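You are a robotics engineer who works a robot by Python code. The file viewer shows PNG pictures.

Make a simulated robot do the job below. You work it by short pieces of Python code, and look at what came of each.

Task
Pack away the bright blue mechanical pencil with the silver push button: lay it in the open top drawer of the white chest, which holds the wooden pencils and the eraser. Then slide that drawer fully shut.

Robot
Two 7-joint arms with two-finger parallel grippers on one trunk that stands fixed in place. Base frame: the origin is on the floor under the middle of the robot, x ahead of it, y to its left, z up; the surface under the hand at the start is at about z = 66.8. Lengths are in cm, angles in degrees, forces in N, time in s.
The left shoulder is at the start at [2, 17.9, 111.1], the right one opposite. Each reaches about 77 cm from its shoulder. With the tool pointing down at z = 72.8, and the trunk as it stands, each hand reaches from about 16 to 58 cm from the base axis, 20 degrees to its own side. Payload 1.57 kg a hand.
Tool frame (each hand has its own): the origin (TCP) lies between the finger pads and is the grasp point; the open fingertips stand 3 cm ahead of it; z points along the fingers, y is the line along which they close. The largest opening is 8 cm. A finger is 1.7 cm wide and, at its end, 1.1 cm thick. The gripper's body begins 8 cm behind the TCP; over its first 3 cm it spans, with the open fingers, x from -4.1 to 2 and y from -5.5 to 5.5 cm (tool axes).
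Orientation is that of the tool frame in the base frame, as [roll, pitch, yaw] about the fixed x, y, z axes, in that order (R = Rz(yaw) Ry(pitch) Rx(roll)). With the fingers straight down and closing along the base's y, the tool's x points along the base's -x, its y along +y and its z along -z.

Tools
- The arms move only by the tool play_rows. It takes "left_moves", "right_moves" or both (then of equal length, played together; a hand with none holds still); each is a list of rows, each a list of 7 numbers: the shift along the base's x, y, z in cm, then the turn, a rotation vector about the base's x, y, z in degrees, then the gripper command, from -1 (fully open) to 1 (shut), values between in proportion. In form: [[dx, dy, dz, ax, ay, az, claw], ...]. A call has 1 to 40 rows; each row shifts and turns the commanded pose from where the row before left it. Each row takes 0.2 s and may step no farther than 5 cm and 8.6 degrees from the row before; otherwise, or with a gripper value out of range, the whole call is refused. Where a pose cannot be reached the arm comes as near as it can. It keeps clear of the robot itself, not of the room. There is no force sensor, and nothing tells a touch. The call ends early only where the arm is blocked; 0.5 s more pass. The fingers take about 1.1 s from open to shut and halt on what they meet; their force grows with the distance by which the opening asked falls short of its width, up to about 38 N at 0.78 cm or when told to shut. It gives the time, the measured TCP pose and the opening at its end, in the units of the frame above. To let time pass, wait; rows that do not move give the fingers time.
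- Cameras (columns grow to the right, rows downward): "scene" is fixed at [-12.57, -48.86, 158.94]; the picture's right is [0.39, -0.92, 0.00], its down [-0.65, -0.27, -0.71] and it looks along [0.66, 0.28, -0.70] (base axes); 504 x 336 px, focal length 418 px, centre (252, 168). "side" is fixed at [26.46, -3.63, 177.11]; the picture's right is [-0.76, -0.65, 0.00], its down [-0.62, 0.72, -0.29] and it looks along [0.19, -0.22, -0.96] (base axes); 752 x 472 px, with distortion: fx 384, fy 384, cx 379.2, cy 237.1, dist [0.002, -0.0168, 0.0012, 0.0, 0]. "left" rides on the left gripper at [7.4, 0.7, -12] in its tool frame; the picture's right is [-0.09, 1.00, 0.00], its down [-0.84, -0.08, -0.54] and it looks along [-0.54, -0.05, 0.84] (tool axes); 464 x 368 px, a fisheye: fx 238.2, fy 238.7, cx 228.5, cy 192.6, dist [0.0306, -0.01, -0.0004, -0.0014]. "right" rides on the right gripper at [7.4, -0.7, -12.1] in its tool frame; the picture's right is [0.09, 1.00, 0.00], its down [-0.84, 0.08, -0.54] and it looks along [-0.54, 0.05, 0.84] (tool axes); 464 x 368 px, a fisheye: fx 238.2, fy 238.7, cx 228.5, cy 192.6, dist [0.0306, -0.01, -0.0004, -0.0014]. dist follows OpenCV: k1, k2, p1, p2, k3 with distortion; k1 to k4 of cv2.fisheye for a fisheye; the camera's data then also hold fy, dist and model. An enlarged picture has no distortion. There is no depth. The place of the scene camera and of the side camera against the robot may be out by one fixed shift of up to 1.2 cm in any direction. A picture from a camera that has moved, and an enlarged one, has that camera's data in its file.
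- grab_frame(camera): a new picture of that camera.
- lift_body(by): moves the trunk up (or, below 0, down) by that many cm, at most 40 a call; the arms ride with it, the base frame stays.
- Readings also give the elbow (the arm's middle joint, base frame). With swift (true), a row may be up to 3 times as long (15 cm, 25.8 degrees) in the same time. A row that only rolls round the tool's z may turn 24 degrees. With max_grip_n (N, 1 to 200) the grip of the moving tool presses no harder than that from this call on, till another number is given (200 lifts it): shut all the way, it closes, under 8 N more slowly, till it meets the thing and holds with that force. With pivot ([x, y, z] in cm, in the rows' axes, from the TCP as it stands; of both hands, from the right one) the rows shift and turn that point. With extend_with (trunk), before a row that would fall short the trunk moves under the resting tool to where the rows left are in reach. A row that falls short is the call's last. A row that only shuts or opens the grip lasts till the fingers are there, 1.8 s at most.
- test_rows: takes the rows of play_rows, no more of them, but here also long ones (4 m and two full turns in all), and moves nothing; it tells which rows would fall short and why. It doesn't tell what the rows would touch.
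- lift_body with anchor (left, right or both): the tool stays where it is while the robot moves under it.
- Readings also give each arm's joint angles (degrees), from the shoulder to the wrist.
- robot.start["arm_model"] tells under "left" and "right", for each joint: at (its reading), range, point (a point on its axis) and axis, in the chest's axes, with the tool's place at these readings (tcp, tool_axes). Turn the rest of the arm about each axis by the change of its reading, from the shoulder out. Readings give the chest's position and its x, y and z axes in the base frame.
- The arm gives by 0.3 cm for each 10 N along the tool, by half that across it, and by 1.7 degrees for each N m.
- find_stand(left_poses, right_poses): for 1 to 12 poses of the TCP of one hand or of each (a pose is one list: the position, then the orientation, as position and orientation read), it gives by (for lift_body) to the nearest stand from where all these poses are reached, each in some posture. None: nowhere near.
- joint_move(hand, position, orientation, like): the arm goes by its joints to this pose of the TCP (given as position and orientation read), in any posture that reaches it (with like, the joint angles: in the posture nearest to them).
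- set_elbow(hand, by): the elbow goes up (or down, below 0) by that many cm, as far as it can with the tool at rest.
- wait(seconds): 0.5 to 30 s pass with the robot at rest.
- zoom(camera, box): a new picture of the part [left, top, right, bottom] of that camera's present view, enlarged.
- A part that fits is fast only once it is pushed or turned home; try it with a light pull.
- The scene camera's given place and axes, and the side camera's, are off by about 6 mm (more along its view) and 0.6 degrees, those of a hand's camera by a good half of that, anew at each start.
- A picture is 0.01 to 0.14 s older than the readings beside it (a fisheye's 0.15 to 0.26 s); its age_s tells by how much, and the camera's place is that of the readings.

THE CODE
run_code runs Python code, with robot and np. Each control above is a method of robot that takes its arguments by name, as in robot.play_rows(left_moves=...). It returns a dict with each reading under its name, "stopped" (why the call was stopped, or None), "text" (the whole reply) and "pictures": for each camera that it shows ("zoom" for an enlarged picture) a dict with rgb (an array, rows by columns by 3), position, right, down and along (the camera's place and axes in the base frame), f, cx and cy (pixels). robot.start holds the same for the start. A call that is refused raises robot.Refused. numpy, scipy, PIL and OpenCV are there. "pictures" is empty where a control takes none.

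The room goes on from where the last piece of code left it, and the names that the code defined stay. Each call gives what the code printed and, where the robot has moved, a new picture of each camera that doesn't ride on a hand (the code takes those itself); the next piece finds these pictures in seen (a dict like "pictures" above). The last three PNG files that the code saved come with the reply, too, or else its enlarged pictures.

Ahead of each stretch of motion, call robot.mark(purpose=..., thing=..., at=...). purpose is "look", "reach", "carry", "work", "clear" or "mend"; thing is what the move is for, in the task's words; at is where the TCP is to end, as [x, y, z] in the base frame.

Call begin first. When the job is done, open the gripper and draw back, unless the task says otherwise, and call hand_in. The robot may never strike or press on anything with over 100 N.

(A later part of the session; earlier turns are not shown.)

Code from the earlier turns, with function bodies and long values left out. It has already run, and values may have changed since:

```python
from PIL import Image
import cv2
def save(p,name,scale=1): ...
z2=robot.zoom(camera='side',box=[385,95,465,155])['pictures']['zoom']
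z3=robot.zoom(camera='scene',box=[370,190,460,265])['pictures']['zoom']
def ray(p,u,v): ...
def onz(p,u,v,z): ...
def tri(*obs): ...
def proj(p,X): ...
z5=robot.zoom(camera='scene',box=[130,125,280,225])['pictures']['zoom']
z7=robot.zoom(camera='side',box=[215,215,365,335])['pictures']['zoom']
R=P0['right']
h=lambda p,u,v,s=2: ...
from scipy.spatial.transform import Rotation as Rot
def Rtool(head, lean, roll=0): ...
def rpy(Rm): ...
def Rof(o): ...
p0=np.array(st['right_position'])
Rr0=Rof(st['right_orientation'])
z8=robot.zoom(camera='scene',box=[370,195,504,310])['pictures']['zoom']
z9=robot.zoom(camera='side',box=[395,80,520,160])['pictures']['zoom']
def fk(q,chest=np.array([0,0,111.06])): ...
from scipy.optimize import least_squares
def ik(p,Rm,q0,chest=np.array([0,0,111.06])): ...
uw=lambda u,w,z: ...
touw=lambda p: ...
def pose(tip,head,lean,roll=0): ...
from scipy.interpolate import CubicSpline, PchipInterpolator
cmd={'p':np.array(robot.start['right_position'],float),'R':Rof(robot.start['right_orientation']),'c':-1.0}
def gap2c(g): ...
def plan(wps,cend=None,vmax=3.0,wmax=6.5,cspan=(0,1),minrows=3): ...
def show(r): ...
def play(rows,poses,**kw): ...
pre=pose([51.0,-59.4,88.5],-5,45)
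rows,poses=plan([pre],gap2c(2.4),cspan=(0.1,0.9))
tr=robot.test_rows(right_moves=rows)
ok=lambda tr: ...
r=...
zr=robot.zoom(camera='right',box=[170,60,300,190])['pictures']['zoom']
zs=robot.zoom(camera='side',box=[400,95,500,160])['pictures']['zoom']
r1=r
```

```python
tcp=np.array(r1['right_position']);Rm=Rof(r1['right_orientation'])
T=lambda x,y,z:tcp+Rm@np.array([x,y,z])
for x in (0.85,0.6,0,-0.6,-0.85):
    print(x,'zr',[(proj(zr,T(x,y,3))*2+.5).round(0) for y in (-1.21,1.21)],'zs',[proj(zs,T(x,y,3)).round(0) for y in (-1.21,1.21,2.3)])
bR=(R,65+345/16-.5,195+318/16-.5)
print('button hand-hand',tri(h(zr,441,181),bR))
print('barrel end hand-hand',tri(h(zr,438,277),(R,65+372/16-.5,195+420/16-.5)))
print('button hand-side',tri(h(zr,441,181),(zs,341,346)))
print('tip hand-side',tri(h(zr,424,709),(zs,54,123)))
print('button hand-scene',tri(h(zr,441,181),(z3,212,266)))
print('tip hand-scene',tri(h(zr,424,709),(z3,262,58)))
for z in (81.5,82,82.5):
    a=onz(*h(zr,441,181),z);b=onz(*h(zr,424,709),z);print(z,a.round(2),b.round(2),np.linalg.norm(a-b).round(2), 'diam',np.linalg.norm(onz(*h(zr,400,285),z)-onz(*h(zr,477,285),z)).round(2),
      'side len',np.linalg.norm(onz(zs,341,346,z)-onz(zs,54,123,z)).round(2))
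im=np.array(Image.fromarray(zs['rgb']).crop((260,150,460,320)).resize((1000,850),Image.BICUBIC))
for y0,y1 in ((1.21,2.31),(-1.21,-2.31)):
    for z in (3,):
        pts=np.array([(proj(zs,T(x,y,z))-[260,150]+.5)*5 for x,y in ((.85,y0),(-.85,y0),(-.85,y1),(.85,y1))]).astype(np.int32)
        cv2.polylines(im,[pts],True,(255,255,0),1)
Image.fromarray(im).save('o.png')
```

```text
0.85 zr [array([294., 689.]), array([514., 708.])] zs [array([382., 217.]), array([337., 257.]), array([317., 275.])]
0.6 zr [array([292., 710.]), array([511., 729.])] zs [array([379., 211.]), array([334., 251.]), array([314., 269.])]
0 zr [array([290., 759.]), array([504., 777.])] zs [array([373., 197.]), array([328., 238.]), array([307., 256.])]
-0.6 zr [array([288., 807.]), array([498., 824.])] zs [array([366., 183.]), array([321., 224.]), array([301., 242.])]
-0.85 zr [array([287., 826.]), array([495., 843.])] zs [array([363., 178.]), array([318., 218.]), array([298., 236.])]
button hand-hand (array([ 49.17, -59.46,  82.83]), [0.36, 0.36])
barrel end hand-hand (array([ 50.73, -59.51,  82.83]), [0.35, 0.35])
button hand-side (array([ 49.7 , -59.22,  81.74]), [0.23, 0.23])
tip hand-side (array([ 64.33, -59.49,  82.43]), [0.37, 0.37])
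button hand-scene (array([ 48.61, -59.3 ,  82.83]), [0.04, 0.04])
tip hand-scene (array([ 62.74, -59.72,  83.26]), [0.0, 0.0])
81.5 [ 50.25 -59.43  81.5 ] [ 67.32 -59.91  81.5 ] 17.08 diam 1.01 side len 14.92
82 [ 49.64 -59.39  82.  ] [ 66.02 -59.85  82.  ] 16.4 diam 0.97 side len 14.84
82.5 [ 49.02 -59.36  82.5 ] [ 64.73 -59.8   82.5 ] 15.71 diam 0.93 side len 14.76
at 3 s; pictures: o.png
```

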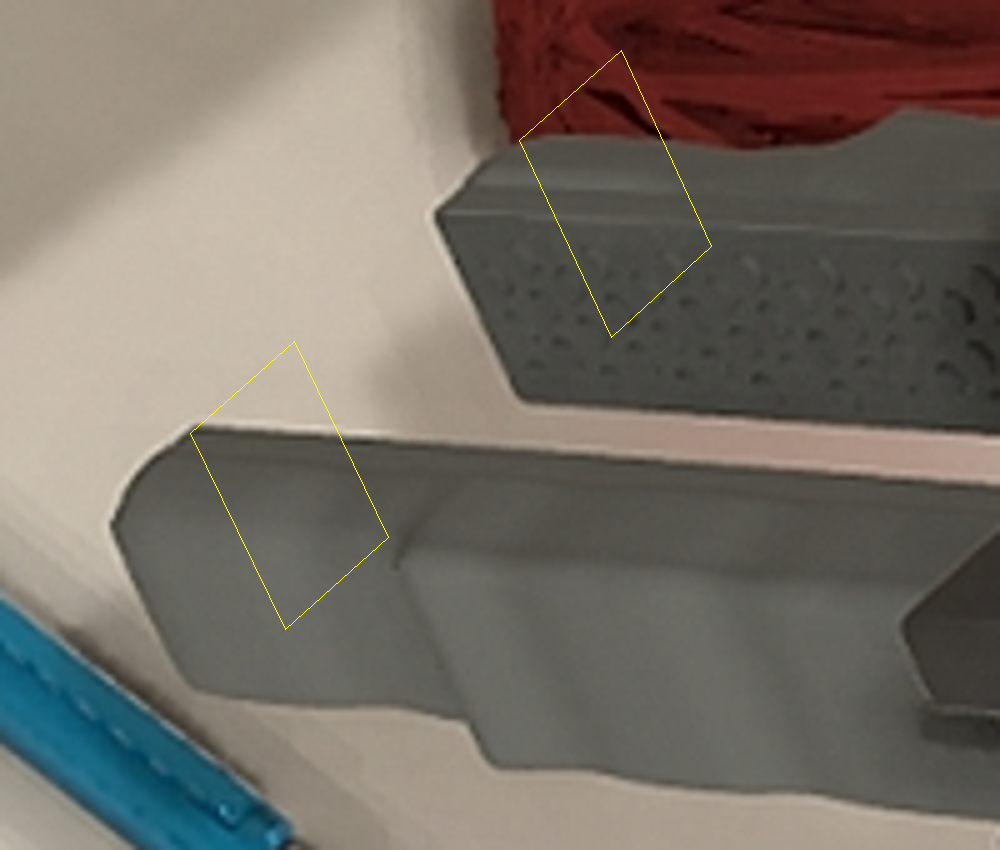

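```python
za=robot.zoom(camera='scene',box=[95,45,185,105])['pictures']['zoom'];save(za,'za.png',2)
zl=robot.zoom(camera='left',box=[0,10,200,210])['pictures']['zoom'];save(zl,'zl.png',2)
zb=robot.zoom(camera='side',box=[390,195,550,325])['pictures']['zoom'];save(zb,'zb.png')
```

```text
at 3 s; pictures: za.png, zl.png, zb.png
```

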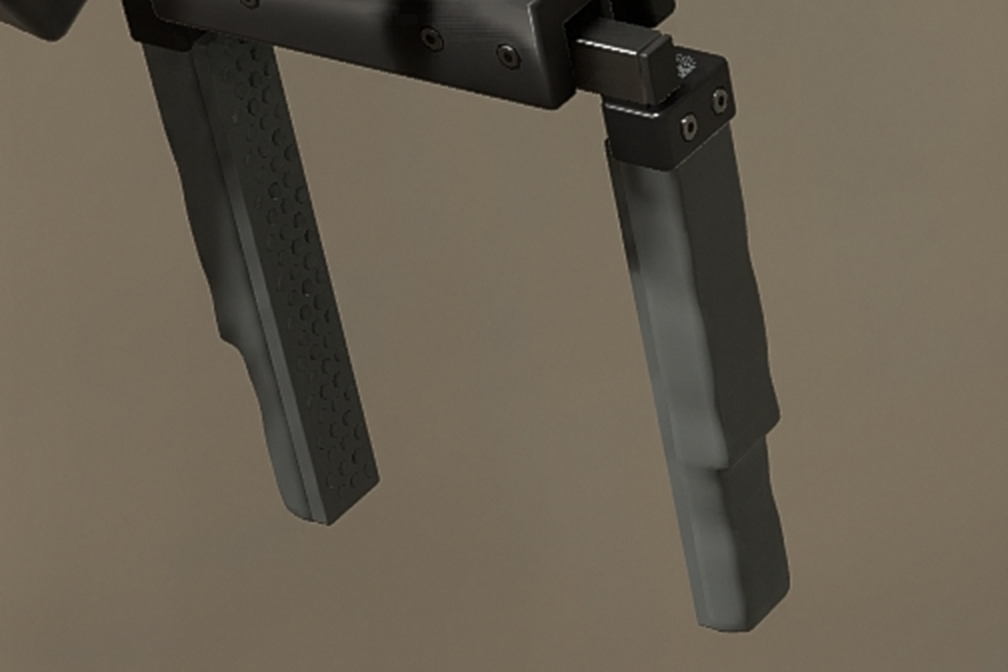

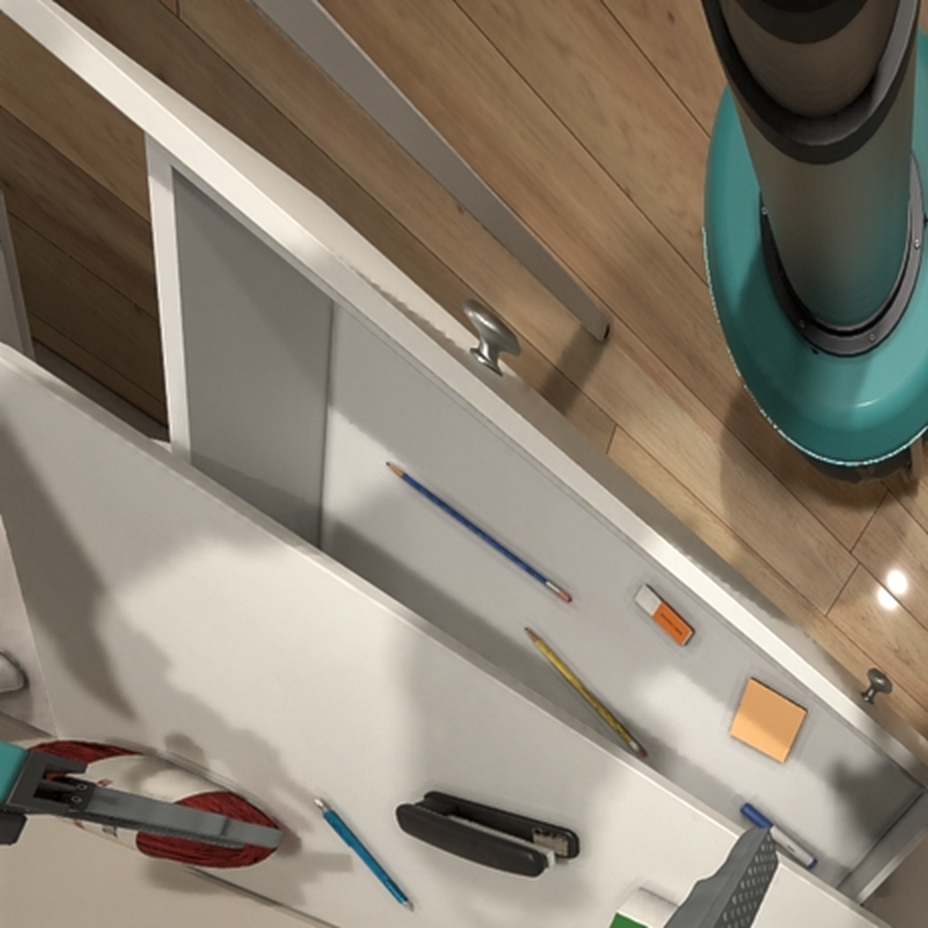

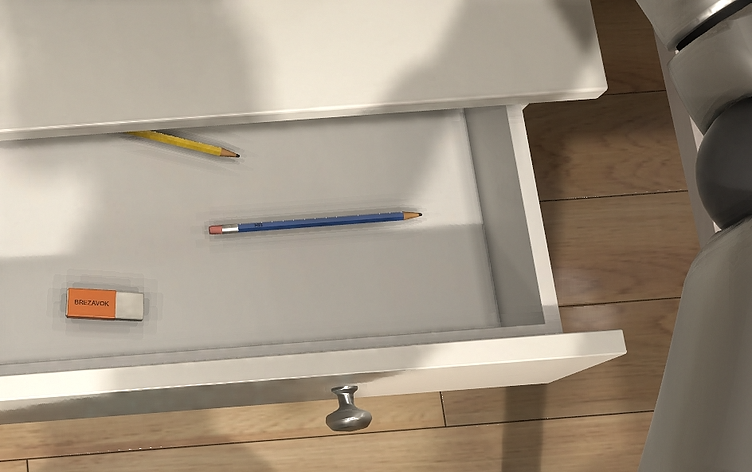

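```python
zl2=robot.zoom(camera='left',box=[140,60,320,240])['pictures']['zoom'];save(zl2,'zl2.png',2)
zc=robot.zoom(camera='scene',box=[195,190,345,330])['pictures']['zoom'];save(zc,'zc.png',2)
zr2=robot.zoom(camera='right',box=[0,60,180,200])['pictures']['zoom'];save(zr2,'zr2.png',2)
```

```text
at 3 s; pictures: zl2.png, zc.png, zr2.png
```

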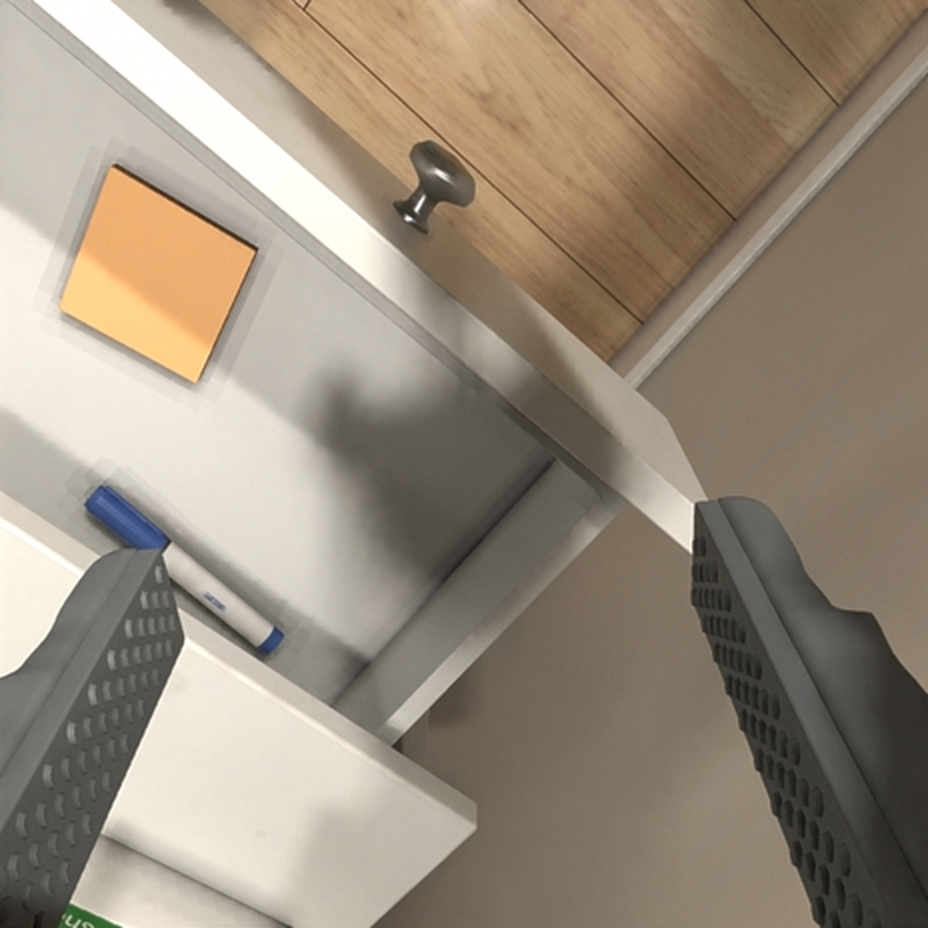

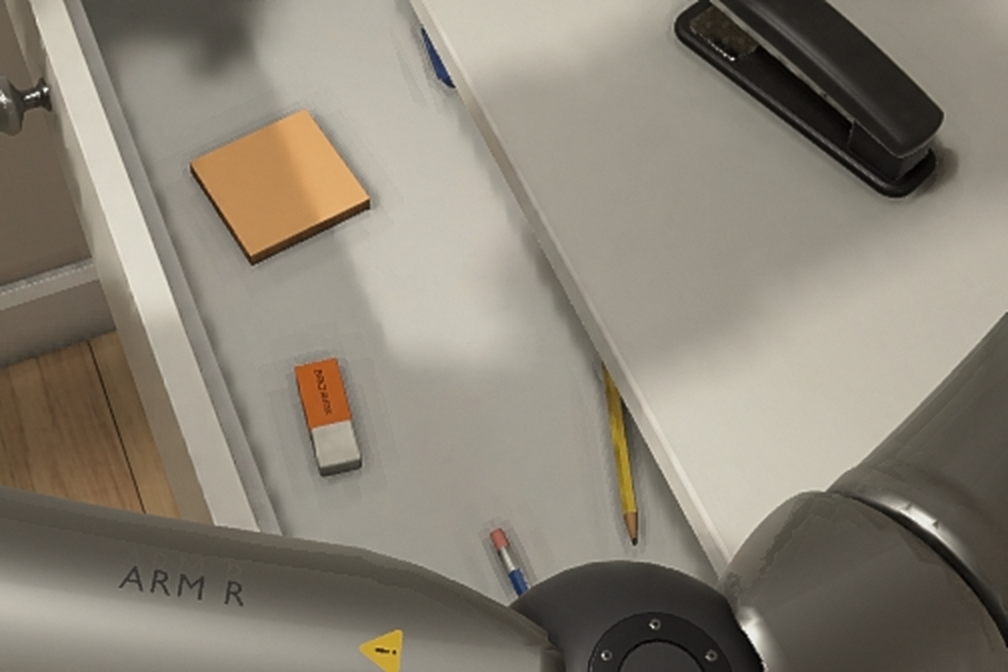

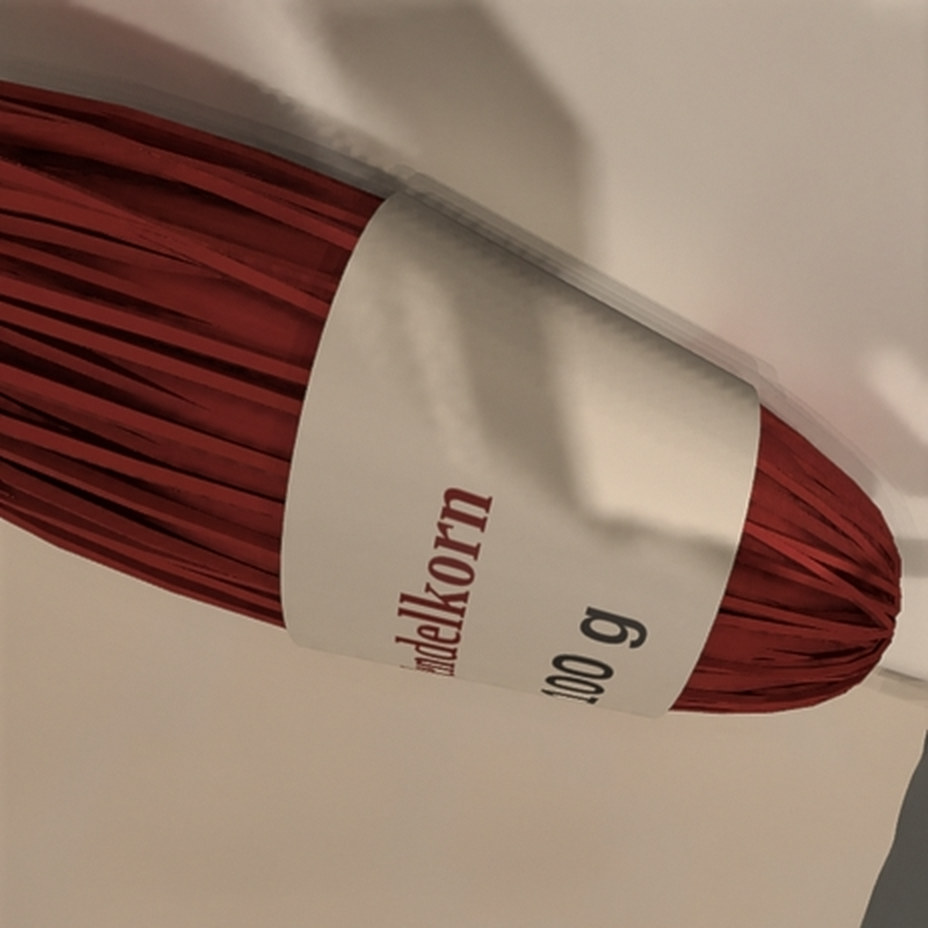

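```python
lt=np.array(r1['left_position']);lR=Rof(r1['left_orientation'])
def o(cam,p,u,v,s=1,sig=1.5):
    return (cam,p,(u+.5)/s-.5,(v+.5)/s-.5,sig)
free={
'button':[o('right',zr,441,181,2),o('side',zs,341,346),o('scene',z3,212,266),o('left',zl,317,800,2),o('right',R,65+345/16-.5,195+318/16-.5,1,.7)],
'barrel':[o('right',zr,438,277,2),o('side',z2,504,352,1,2.5),o('scene',z3,216,243,1,2),o('left',zl,328,814,2),o('right',R,65+372/16-.5,195+420/16-.5,1,.7)],
'tip':[o('right',zr,424,710,2),o('side',zs,54,123),o('scene',z3,262,58),o('left',zl,413,910,2)],
'na':[o('scene',zc,190,163,2),o('side',z7,543,293),o('left',zl2,256,251,2)],
'nb':[o('scene',zc,305,110,2),o('side',z7,525,194),o('left',zl2,195,382,2)],
'nc':[o('scene',zc,370,201,2),o('side',z7,624,173),o('left',zl2,60,308,2)],
'nd':[o('scene',zc,251,256,2),o('side',z7,646,269),o('left',zl2,114,167,2)],
'we':[o('scene',zc,497,531,2),o('side',zb,209,230),o('left',zl,571,599,2),o('right',R,468,226,2,.8)],
'wt':[o('side',zb,422,214),o('left',zl,387,463,2),o('right',R,345,92,2,.8)],
'yt':[o('scene',zc,635,545,2),o('side',zb,240,156),o('left',zl,526,628,2),o('right',R,402,242,2,.8)],
'er':[o('scene',zc,331,425,2),o('side',zb,116,304),o('left',zl,657,610,2),o('right',R,565,258,2,.8)],
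'kL':[o('scene',z5,181,438,1.5,3),o('side',z7,475,420,1,3),o('left',zl2,443,172,2,3)],
'kR':[o('side',zb,349,419,1,3),o('left',zl,492,326,2,3)],
'g':[o('side',z9,480,200,1,3),o('scene',z8,543,256,1.5,3),o('right',zr2,612,626,2,4)],
'ctl':[o('side',z7,141,101,1,2),o('left',zl2,476,826,2,2)],
'boxR':[o('side',zb,546,323,1,2),o('left',zl,173,167,2,2)],
'floorR':[o('side',zb,500,326,1,4),o('left',zl,332,300,2,4)],
'frontR':[o('side',zb,626,352,1,2)],
}
free.pop('frontR');free.pop('floorR')
# finger corners: (frame, sx, sy, gap, observation)
fing=[(tcp,Rm,1,-1,2.42,o('right',zr,306,704,2)),(tcp,Rm,1,1,2.42,o('right',zr,555,725,2)),
(tcp,Rm,-1,-1,2.42,o('side',zs,260+435/5-.5,150+213/5-.5)),(tcp,Rm,1,-1,2.42,o('side',zs,260+521/5-.5,150+403/5-.5)),(tcp,Rm,-1,1,2.42,o('side',zs,260+198/5-.5,150+427/5-.5)),
(p0,Rr0,1,-1,8,o('right',R,336,305,2,.8)),(p0,Rr0,1,1,8,o('right',R,583,323,2,.8)),
(lt,lR,1,1,8.01,o('scene',za,330,525,2)),(lt,lR,-1,1,8.01,o('scene',za,380,481,2)),(lt,lR,1,-1,8.01,o('scene',za,698,625,2)),
(lt,lR,1,-1,8.01,o('left',zl2,161,549,2)),(lt,lR,-1,-1,8.01,o('left',zl2,185,638,2)),(lt,lR,1,1,8.01,o('left',zl2,696,503,2))]
cams=['right','left','side','scene']
def corr(p,d):
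    B=np.array([p['right'],p['down'],p['along']]).T
    B2=B@Rot.from_rotvec(np.radians(d[3:])).as_matrix()
    q=dict(p);q['position']=np.array(p['position'])+B@d[:3];q['right'],q['down'],q['along']=B2.T;return q
names=list(free)
X0=np.array([tri(*[(a[1],a[2],a[3]) for a in free[n]])[0] for n in names])
def res(x,verbose=False):
    D={c:x[6*i:6*i+6] for i,c in enumerate(cams)};fw,fg,fz=x[24:27];X=x[27:].reshape(-1,3);out=[]
    for n,Xi in zip(names,X):
        for c,p,u,v,sg in free[n]:
            e=(proj(corr(p,D[c]),Xi)-[u,v]);out+=list(e/sg)
            if verbose and np.abs(e/sg).max()>1.5: print(n,c,e.round(1))
    for t_,R_,sx,sy,g,(c,p,u,v,sg) in fing:
        e=proj(corr(p,D[c]),t_+R_@np.array([sx*fw,sy*(g/2+fg),fz]))-[u,v];out+=list(e/sg/1.5)
        if verbose: print('f',c,e.round(1))
    for c in cams:
        s=np.array([.25]*3+[.3]*3) if c in('left','right') else np.array([.7]*3+[.5]*3)
        out+=list(D[c]/s)
    out+=[(fw-.8)/.1,(fg-.05)/.1,(fz-3)/.1]
    out+=[(X[0,2]-X[2,2])/.1,(X[0,2]-X[1,2])/.05]
    return np.array(out)
sol=least_squares(res,np.r_[np.zeros(24),.8,.05,3,X0.ravel()],loss='soft_l1')
res(sol.x,True);print('cost',sol.cost)
D={c:sol.x[6*i:6*i+6] for i,c in enumerate(cams)};print({c:D[c].round(2) for c in D},sol.x[24:27])
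cov=np.linalg.inv(sol.jac.T@sol.jac);sd=np.sqrt(np.diag(cov))[27:].reshape(-1,3)
PX=dict(zip(names,sol.x[27:].reshape(-1,3)))
for n,s in zip(names,sd): print(n,PX[n].round(2),touw(PX[n]),s.round(2))
```

```text
f right [-2.4  0.4]
f right [-2.2  0. ]
f side [-0.1  0.7]
f side [0.2 0.2]
f side [-1.2  1. ]
f right [ 2.  -0.6]
f right [0.6 0.2]
f scene [-0.4 -0. ]
f scene [-0.1 -0.4]
f scene [ 1.4 -0.4]
f left [ 0.7 -0.3]
f left [0.9 0.6]
f left [-0.4 -0.2]
cost 14.089409004359343
{'right': array([-0.27, -0.22,  0.73,  0.13,  0.05,  0.27]), 'left': array([ 0.36,  0.05,  0.08, -0.05, -0.37,  0.04]), 'side': array([ 0.13, -0.03, -0.29,  0.22,  0.29, -0.02]), 'scene': array([ 0.52, -0.24, -0.3 , -0.01, -0.16, -0.07])} [0.81667992 0.09718349 2.96762652]
button [ 49.22 -59.58  82.5 ] [-7.33 76.93 82.5 ] [0.1  0.06 0.11]
barrel [ 50.71 -59.62  82.51] [-6.3  78.01 82.51] [0.12 0.06 0.11]
tip [ 64.04 -60.02  82.55] [ 2.84 87.72 82.55] [0.13 0.07 0.12]
na [47.98 -9.28 67.74] [27.37 40.49 67.74] [0.19 0.12 0.4 ]
nb [ 54.   -13.79  67.9 ] [28.44 47.93 67.9 ] [0.2  0.12 0.4 ]
nc [ 49.62 -19.85  67.64] [21.05 49.12 67.64] [0.17 0.11 0.36]
nd [ 43.54 -15.42  67.73] [19.89 41.69 67.73] [0.17 0.12 0.37]
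we [ 33.89 -33.76  67.16] [ 0.1  47.84 67.16] [0.15 0.11 0.36]
wt [ 21.55 -46.14  67.25] [-17.39  47.87  67.25] [0.15 0.23 0.56]
yt [ 35.9  -40.25  67.26] [-3.08 53.85 67.26] [0.15 0.12 0.33]
er [ 35.71 -23.96  67.91] [ 8.32 42.19 67.91] [0.15 0.11 0.33]
kL [44.82  0.42 71.81] [31.99 31.39 71.81] [0.23 0.19 0.54]
kR [ 16.53 -27.84  72.04] [-8.   31.38 72.04] [0.29 0.35 0.89]
g [ 46.87 -67.89  89.1 ] [-14.86  81.15  89.1 ] [0.17 0.16 0.19]
ctl [73.95 -0.63 81.91] [51.85 52.74 81.91] [0.62 0.16 0.98]
boxR [ 10.17 -41.89  76.33] [-22.43  36.81  76.33] [0.22 0.26 0.47]
at 3 s; pictures: none, as the robot has not moved
```

```python
C=lambda cam,p:corr(p,D[cam])
o_,d_=ray(C('right',zr),24,265);print('yarn edge',(o_+d_*(51-o_[0])/d_[0]).round(2))
g=pose([54.25,-59.66,82.72],-3.5,45)
rows,poses=plan([g],vmax=1.6)
tr=robot.test_rows(right_moves=rows);print(len(rows),tr['text'])
if ok(tr):
    robot.mark(purpose='reach',thing='bright blue mechanical pencil',at=[float(k) for k in g[0]])
    r=play(rows,poses)
    zr3=robot.zoom(camera='right',box=[170,100,300,230])['pictures']['zoom'];save(zr3,'zr3.png',2)
    zl3=robot.zoom(camera='left',box=[0,140,60,215])['pictures']['zoom'];save(zl3,'zl3.png',2)
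    zs3=robot.zoom(camera='side',box=[400,95,500,160])['pictures']['zoom'];save(zs3,'zs3.png')
```

```text
yarn edge [ 51.   -63.85  85.74]
7 every row is in reach
stopped None t 4.8 tcp [ 52.15 -59.5   84.82] tip [ 54.27 -59.62  82.7 ] tip uw [-3.78 80.53 82.7 ] ori [179.7, 45.1, 176.3] gap 2.42
 err [ 0.02  0.03 -0.02] [ 0.21 -0.11  0.01] q [54.2, 60.8, -43.9, 34.7, 97.4, -46.2, -41.0] elbow [16.01, -42.16, 103.67] chest [-0.02, 0.02, 111.05]
at 5 s; pictures: scene, side, zr3.png, zl3.png, zs3.png
```

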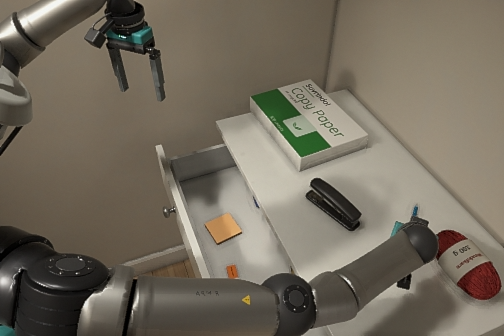

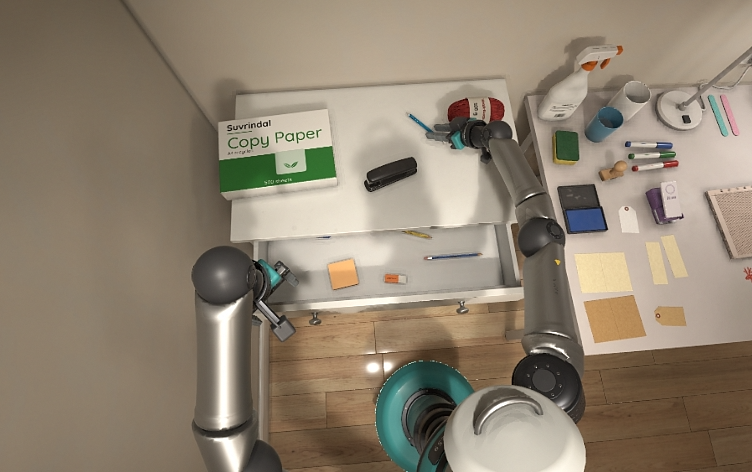

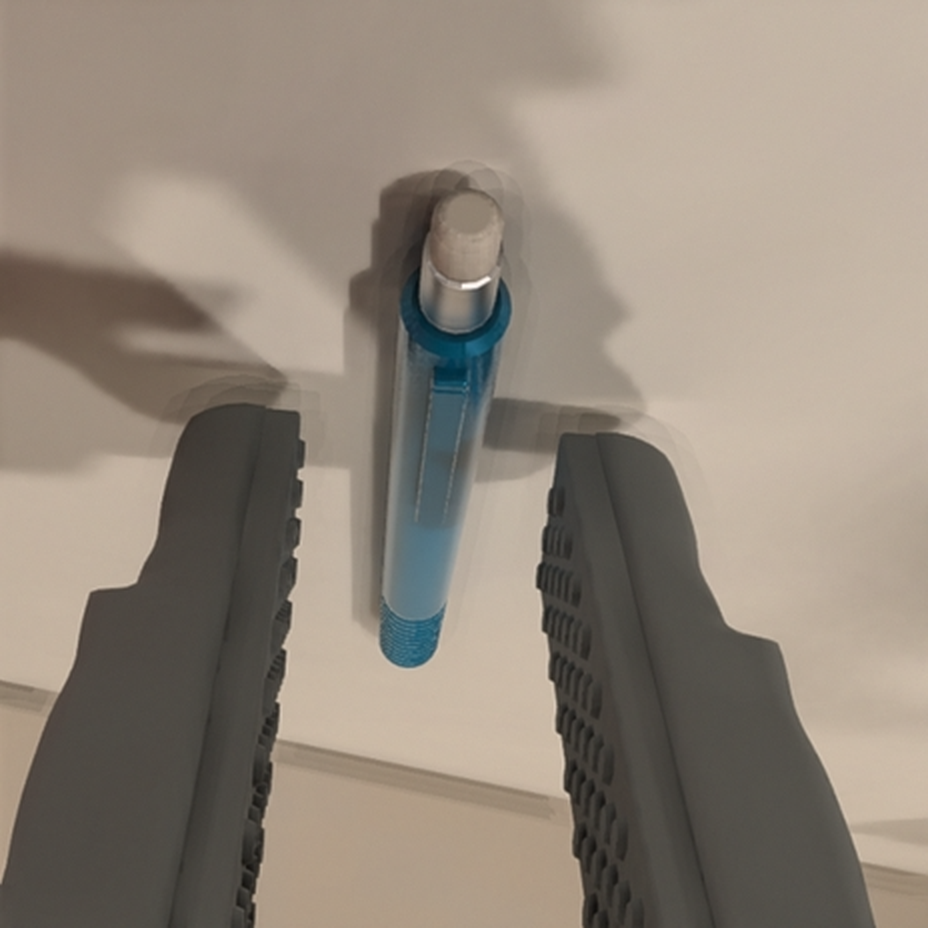

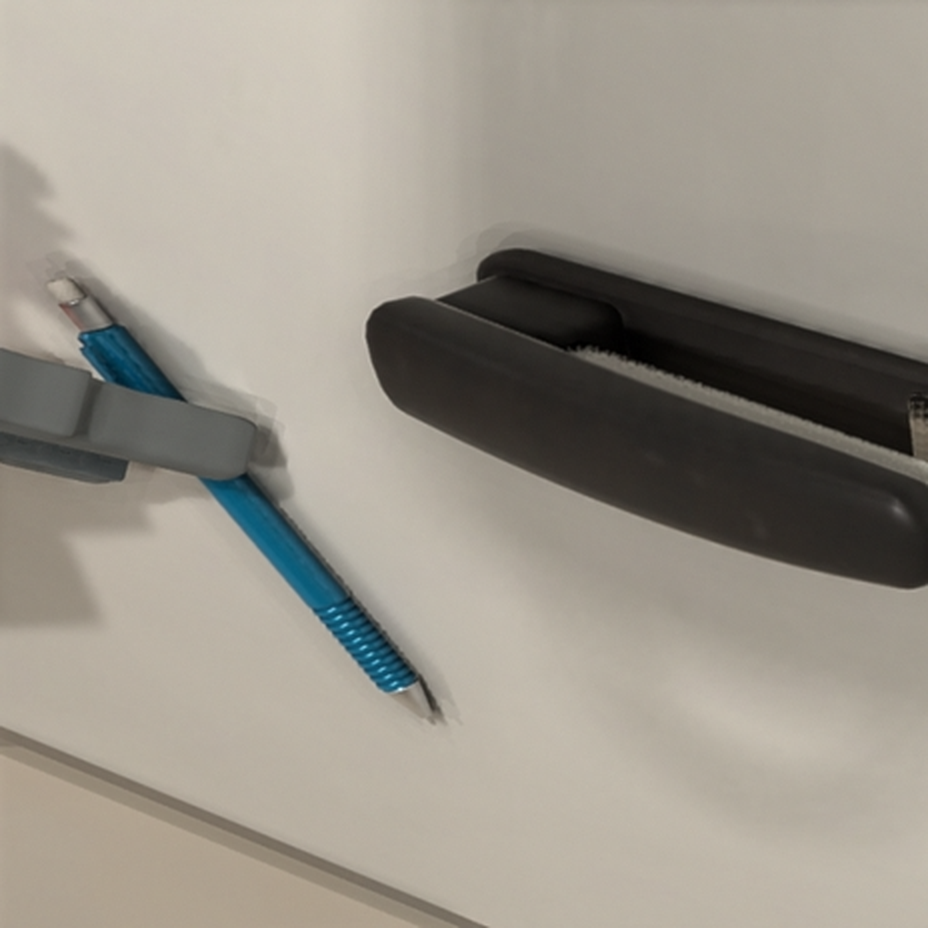

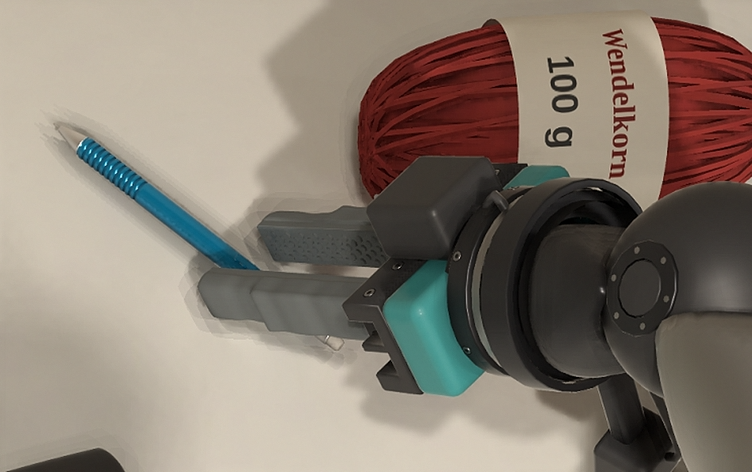

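```python
print('button pred',(proj(C('right',zr3),PX['button'])*2+.5).round(0),'obs 467,214; barrel',(proj(C('right',zr3),PX['barrel'])*2+.5).round(0),'obs 457,310')
b2=tri(h(C('right',zr3),467,214),h(C('right',zr),441,181),h(C('left',zl3),58,284),(C('side',zs),341,346));print(b2)
if abs(b2[0][2]-82.5)<0.15:
    robot.mark(purpose='reach',thing='bright blue mechanical pencil',at=[float(k) for k in g[0]])
    r=play([[0,0,0,0,0,0,1.0]],[(cmd['p'],cmd['R'])],max_grip_n=16)
    zr4=robot.zoom(camera='right',box=[170,100,300,230])['pictures']['zoom'];save(zr4,'zr4.png',2)
    zl4=robot.zoom(camera='left',box=[0,140,60,215])['pictures']['zoom'];save(zl4,'zl4.png',2)
```

```text
button pred [453. 243.] obs 467,214; barrel [442. 335.] obs 457,310
(array([ 49.29, -59.58,  82.41]), [0.17, 0.02, 0.17, 0.04])
stopped None t 6.2 tcp [ 52.16 -59.5   84.85] tip [ 54.29 -59.62  82.74] tip uw [-3.77 80.55 82.74] ori [179.8, 45.2, 176.4] gap 0.76
 err [0.03 0.03 0.01] [ 0.13 -0.21  0.04] q [54.2, 60.9, -44.0, 34.8, 97.3, -46.2, -40.9] elbow [16.01, -42.16, 103.67] chest [-0.02, 0.02, 111.06]
at 6 s; pictures: scene, side, zr4.png, zl4.png
```

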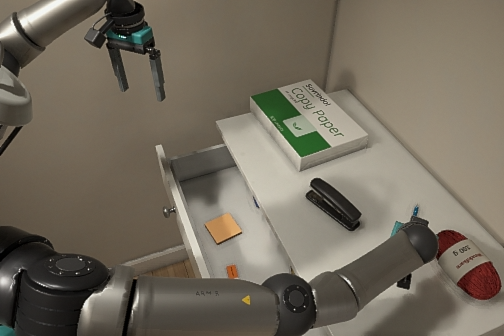

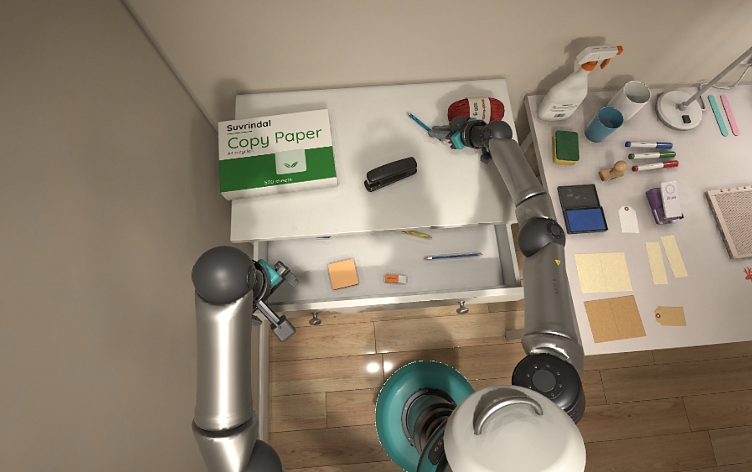

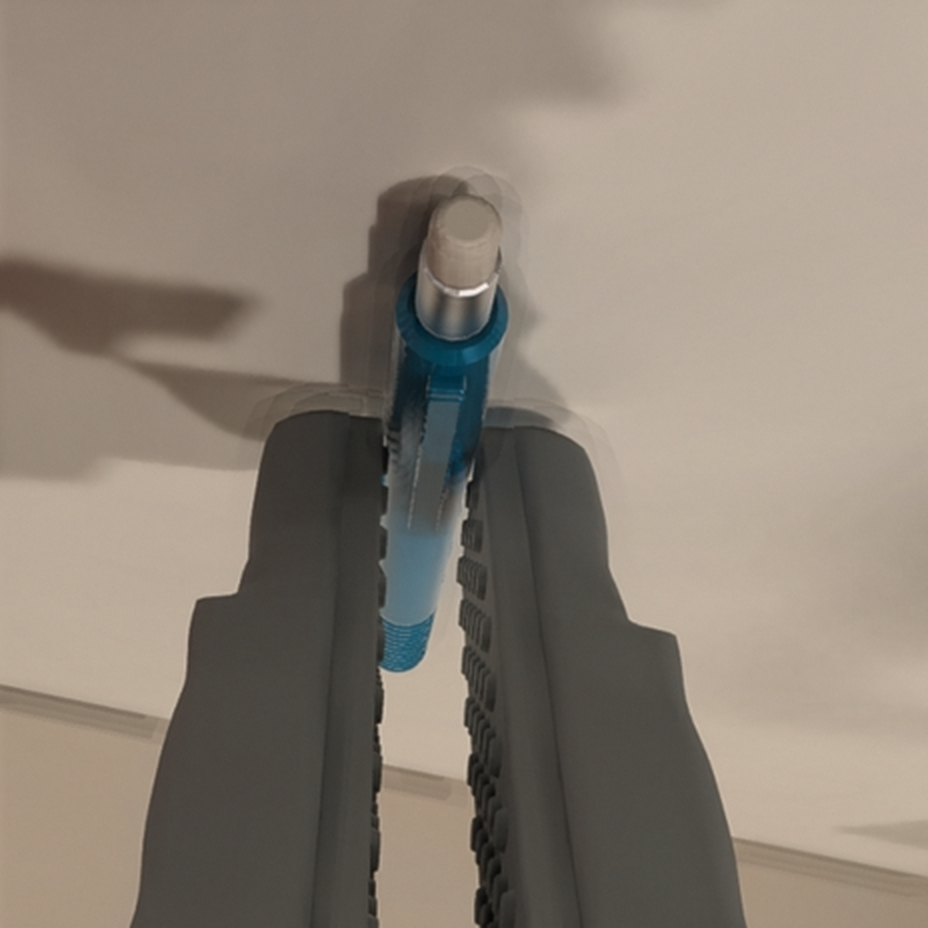

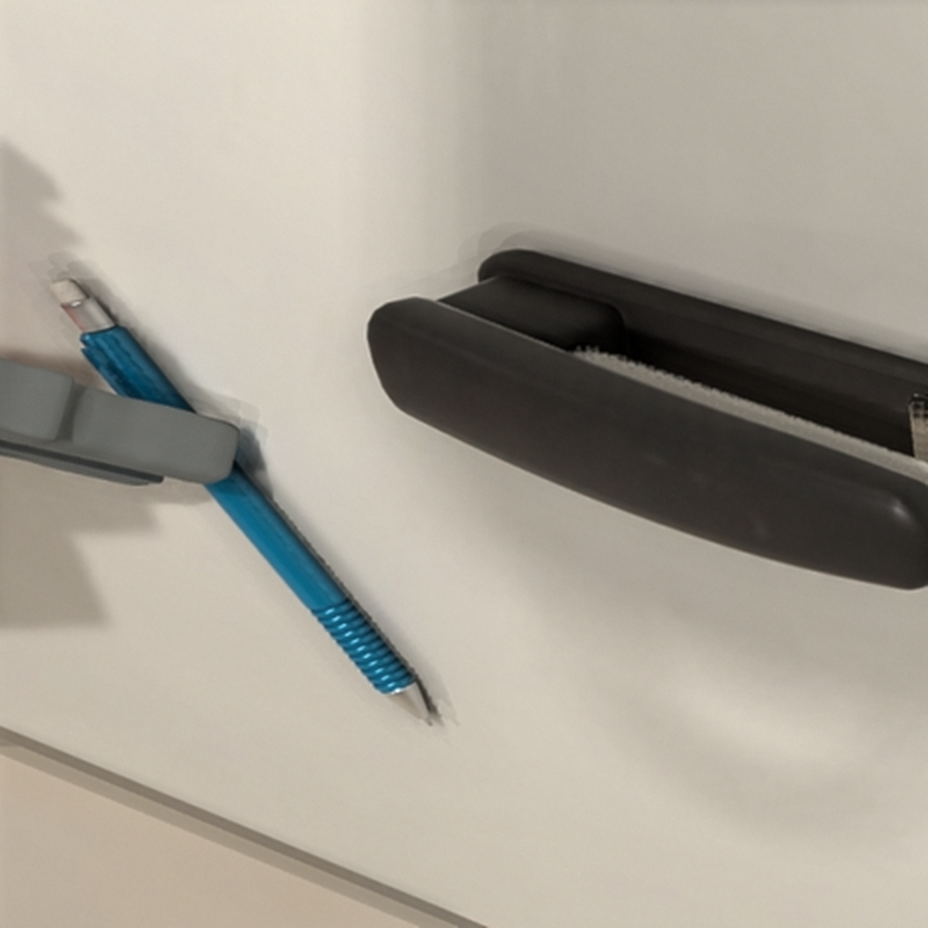

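```python
free['button']+=[o('right',zr3,467,214,2),o('left',zl3,59,285,2)]
free['barrel']+=[o('right',zr3,457,310,2,2.5),o('left',zl3,100,333,2,2.5)]
free['tip']+=[o('left',zl3,437,725,2)]
g_t=np.array([52.15,-59.5,84.82]);g_R=Rof([179.7,45.1,176.3])
fing+=[(g_t,g_R,1,-1,2.42,o('right',zr3,299,412,2)),(g_t,g_R,1,1,2.42,o('right',zr3,561,434,2))]
sol=least_squares(res,sol.x,loss='soft_l1');res(sol.x,True);print('cost',sol.cost)
D={c:sol.x[6*i:6*i+6] for i,c in enumerate(cams)};print({c:D[c].round(2) for c in D},sol.x[24:27])
PX=dict(zip(names,sol.x[27:].reshape(-1,3)))
for n in ('button','barrel','tip','we','yt','er','ctl','boxR'): print(n,PX[n].round(2),touw(PX[n]))
print('corner',(np.array(r['right_position'])+Rof(r['right_orientation'])@[.82,0,2.97]).round(2))
print('stapler rear top',tri(h(C('left',zl3),400,330),h(C('scene',zc),915,130)))
for z in (81.8,82):
    print('top edge',[touw(onz(C('side',p),u,v,z)) for p,u,v in [(zb,607,88),(zb,300,110),(zb,0,130),(z7,141,101),(z7,750,60)]])
```

```text
button right [-2.   3.2]
barrel right [ 1.7 -2.9]
tip right [-0.8 -2.8]
tip scene [-0.5 -2.3]
we right [0.1 1.3]
f right [-2.7 -1. ]
f right [-3.5 -1.5]
f side [ 0.7 -0.5]
f side [ 0.6 -1.9]
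f side [-0.7  0.2]
f right [ 2.5 -1. ]
f right [-0.5 -0.4]
f scene [0.1 0. ]
f scene [-0.2  0. ]
f scene [ 2.2 -0.5]
f left [0.7 0.5]
f left [0.7 0.4]
f left [-0.7 -0.1]
f right [2.8 1.1]
f right [5.3 1. ]
cost 28.6052797662835
{'right': array([-0.34,  0.01,  0.46,  0.56,  0.35,  0.36]), 'left': array([ 0.34,  0.11, -0.01,  0.03, -0.29,  0.22]), 'side': array([ 0.02, -0.41, -0.54, -0.05,  0.35, -0.03]), 'scene': array([ 0.69, -0.43, -0.31, -0.13, -0.3 ,  0.04])} [0.79860674 0.10853315 2.91927657]
button [ 49.18 -59.52  82.42] [-7.31 76.86 82.42]
barrel [ 50.64 -59.56  82.45] [-6.3  77.92 82.45]
tip [ 63.97 -59.95  82.47] [ 2.85 87.62 82.47]
we [ 33.75 -33.64  67.17] [ 0.08 47.65 67.17]
yt [ 35.75 -40.15  67.25] [-3.11 53.67 67.25]
er [ 35.56 -23.82  67.96] [ 8.3  41.98 67.96]
ctl [73.89 -0.53 82.01] [51.87 52.62 82.01]
boxR [  9.96 -41.9   76.19] [-22.58  36.67  76.19]
corner [ 53.69 -59.59  82.18]
stapler rear top (array([ 50.57, -47.31,  85.83]), [0.27, 0.27])
top edge [array([-28.06,  52.66,  81.8 ]), array([-5.38, 52.64, 81.8 ]), array([16.51, 52.74, 81.8 ]), array([51.99, 52.67, 81.8 ]), array([11.57, 52.52, 81.8 ])]
top edge [array([-27.97,  52.6 ,  82.  ]), array([-5.33, 52.58, 82.  ]), array([16.51, 52.67, 82.  ]), array([51.91, 52.6 , 82.  ]), array([11.57, 52.45, 82.  ])]
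at 6 s; pictures: none, as the robot has not moved
```

```python
wps=[pose([53.0,-58.9,87.0],-3,45),pose(uw(-5,69,91),12,45),pose(uw(-0.5,53,90),36,45),pose(uw(3,45.6,84),45,45),pose(uw(3.5,44.9,73),45,45)]
rows,poses=plan(wps,vmax=3.0,wmax=6)
for p_,R_ in poses[::2]:
    tp=p_+3*R_[:,2];dr=(R_[:,2]-R_[:,0])/2**.5
    print(touw(tp),touw(tp+9.8*dr),touw(p_+R_@[7.4,-.7,-12.1]),touw(p_-21*R_[:,2]))
tr=robot.test_rows(right_moves=rows);print(len(rows),tr['text'])
if ok(tr):
    robot.mark(purpose='carry',thing='bright blue mechanical pencil',at=[float(k) for k in pose(uw(3.5,44.9,67.6),45,45)[0]])
    r=play(rows,poses)
    R5=robot.grab_frame(camera='right')['pictures']['right'];save(R5,'r5.png',2)
    zr5=robot.zoom(camera='right',box=[170,100,300,230])['pictures']['zoom'];save(zr5,'zr5.png',2)
    zs5=robot.zoom(camera='side',box=[340,205,480,305])['pictures']['zoom'];save(zs5,'zs5.png')
```

```text
[-3.89 80.38 83.79] [ 2.61 87.71 83.79] [-14.96  68.93  89.23] [-15.14  67.67 100.76]
[-4.31 78.44 87.7 ] [ 2.32 85.66 87.7 ] [-15.58  67.19  93.15] [-15.78  65.94 104.67]
[-4.99 72.83 90.4 ] [ 2.61 79.01 90.4 ] [-17.77  63.33  95.84] [-18.15  62.12 107.37]
[-4.71 66.85 90.98] [ 3.81 71.7  90.98] [-18.88  59.59  96.42] [-19.46  58.45 107.95]
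[-3.22 60.74 90.74] [ 5.97 64.13 90.74] [-18.4   55.9   96.18] [-19.15  54.87 107.71]
[-1.23 54.86 90.24] [ 8.37 56.82 90.24] [-16.95  52.36  95.68] [-17.85  51.46 107.21]
[ 1.01 49.58 88.6 ] [10.78 50.36 88.6 ] [-14.9   49.01  94.05] [-15.9   48.23 105.57]
[ 2.95 45.68 84.36] [12.75 45.69 84.36] [-12.96  46.37  89.81] [-14.02  45.67 101.33]
[ 3.35 45.1  79.36] [13.15 45.1  79.36] [-12.56  45.8   84.81] [-13.62  45.1   96.33]
[ 3.5  44.91 74.14] [13.3  44.91 74.14] [-12.41  45.61  79.58] [-13.47  44.91  91.11]
20 every row is in reach
stopped None t 10.6 tcp [ 32.74 -30.83  75.03] tip [ 34.25 -29.33  72.92] tip uw [ 3.48 44.96 72.92] ori [-179.9, 45.3, -135.1] gap 0.76
 err [ 0.02 -0.06 -0.09] [ 0.16 -0.26 -0.17] q [40.3, 89.8, -86.9, 108.0, 150.8, -13.8, -92.6] elbow [3.88, -46.7, 108.73] chest [-0.02, 0.02, 111.05]
at 11 s; pictures: scene, side, r5.png, zr5.png, zs5.png
```

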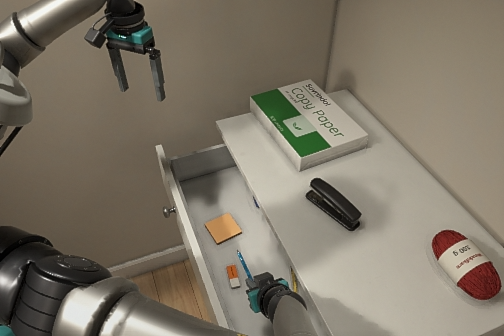

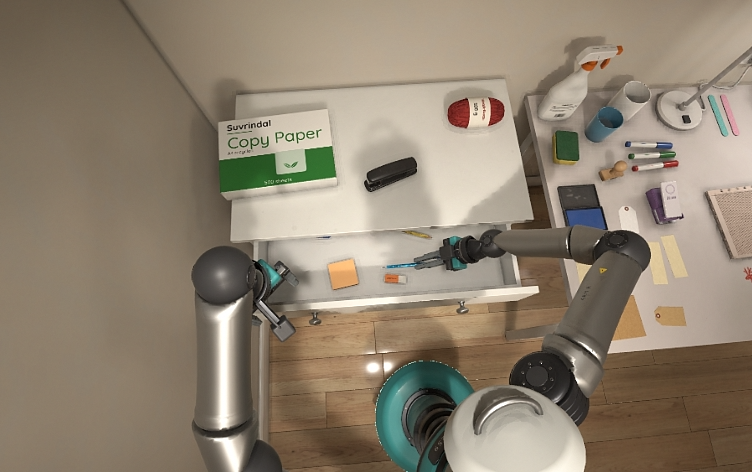

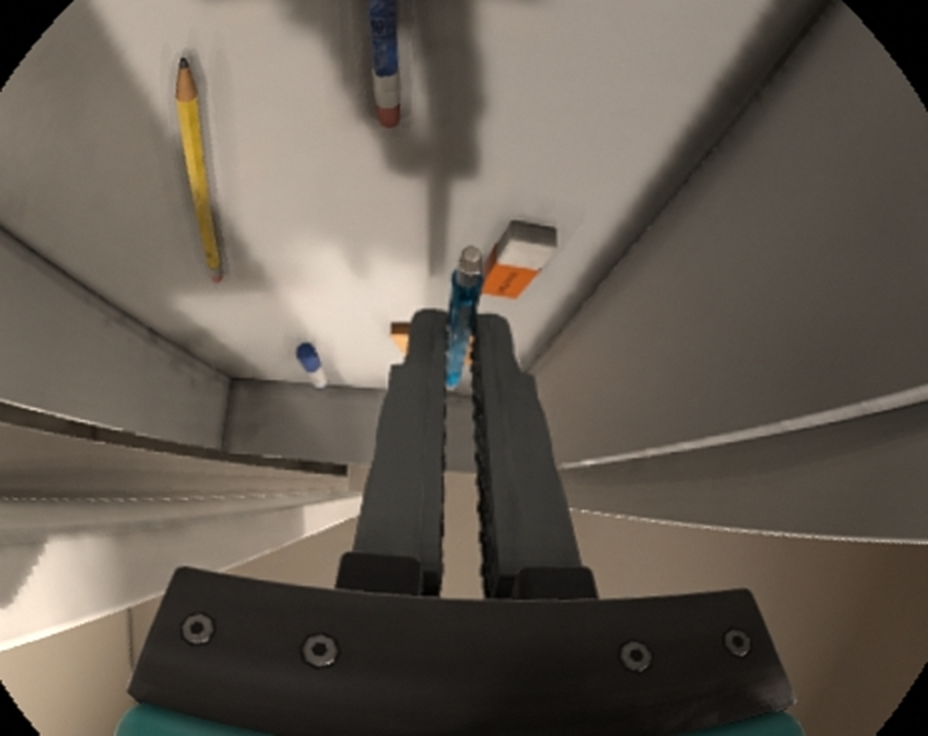

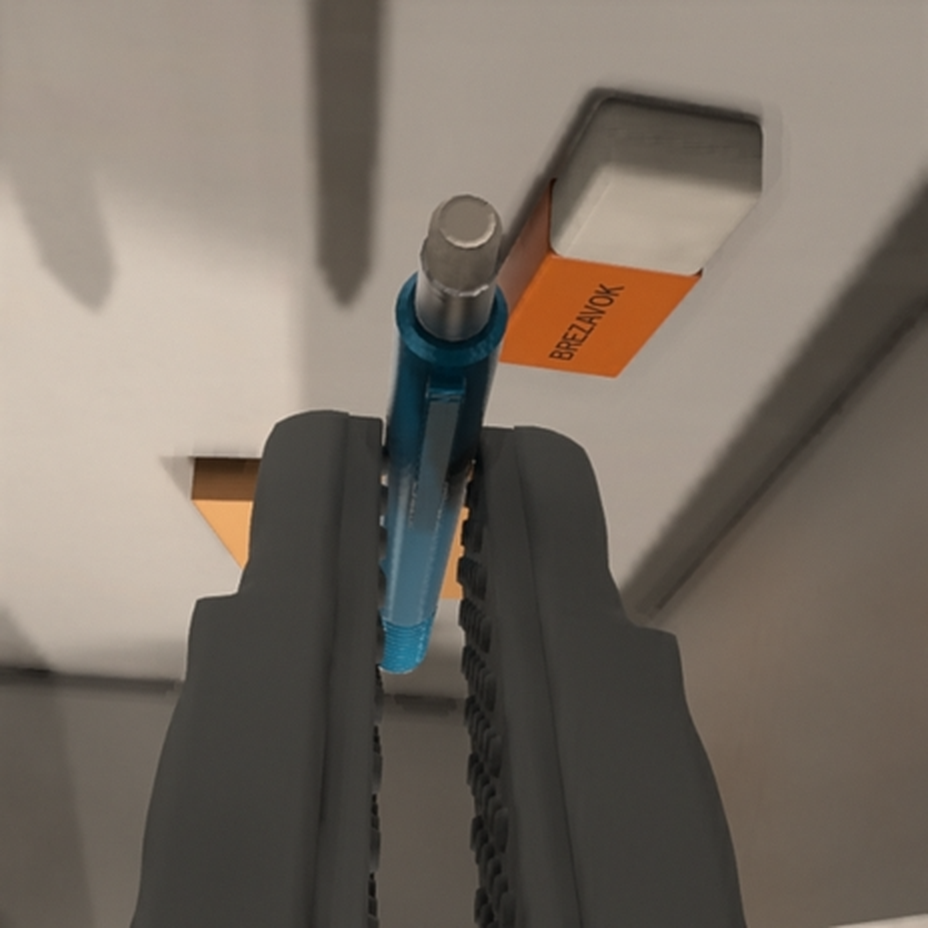

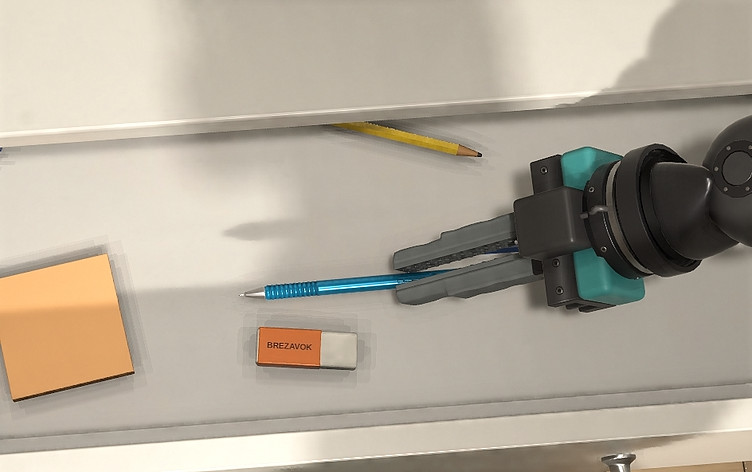

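```python
print('er',tri(h(C('right',zr5),626,266),(C('side',zs5),321,348),h(C('scene',zc),331,425)))
print('yt',tri(h(C('right',R5),184,59),(C('side',zs5),482,156),h(C('left',zl),526,628)))
print('we',tri(h(C('right',R5),389,122),(C('side',zb),209,230),h(C('left',zl),571,599)))
a,e=tri(h(C('right',zr5),193,499),(C('side',zs5),107,254));print('note top',a,e)
print('eraser bottom',[touw(onz(*h(C('right',zr5),u,v),66.8)) for u,v in [(603,97),(762,122)]],[touw(onz(C('side',zs5),u,v,67.9)) for u,v in [(357,333),(356,366),(259,326)]])
pl=pose(uw(3.5,45.0,67.64),45,45)
rows,poses=plan([pl],vmax=1.4)
tr=robot.test_rows(right_moves=rows);print(len(rows),tr['text'])
```

```text
er (array([ 35.62, -23.81,  67.86]), [0.04, 0.05, 0.05])
yt (array([ 35.83, -40.29,  67.07]), [0.17, 0.1, 0.08])
we (array([ 33.78, -33.7 ,  66.99]), [0.18, 0.03, 0.18])
note top [ 49.55 -19.72  67.61] [0.03, 0.03]
eraser bottom [array([ 5.93, 42.87, 66.8 ]), array([ 6.15, 40.76, 66.8 ])] [array([ 6.02, 42.74, 67.9 ]), array([ 6.28, 40.71, 67.9 ]), array([12.  , 43.63, 67.9 ])]
6 every row is in reach
at 11 s; pictures: scene, side
```

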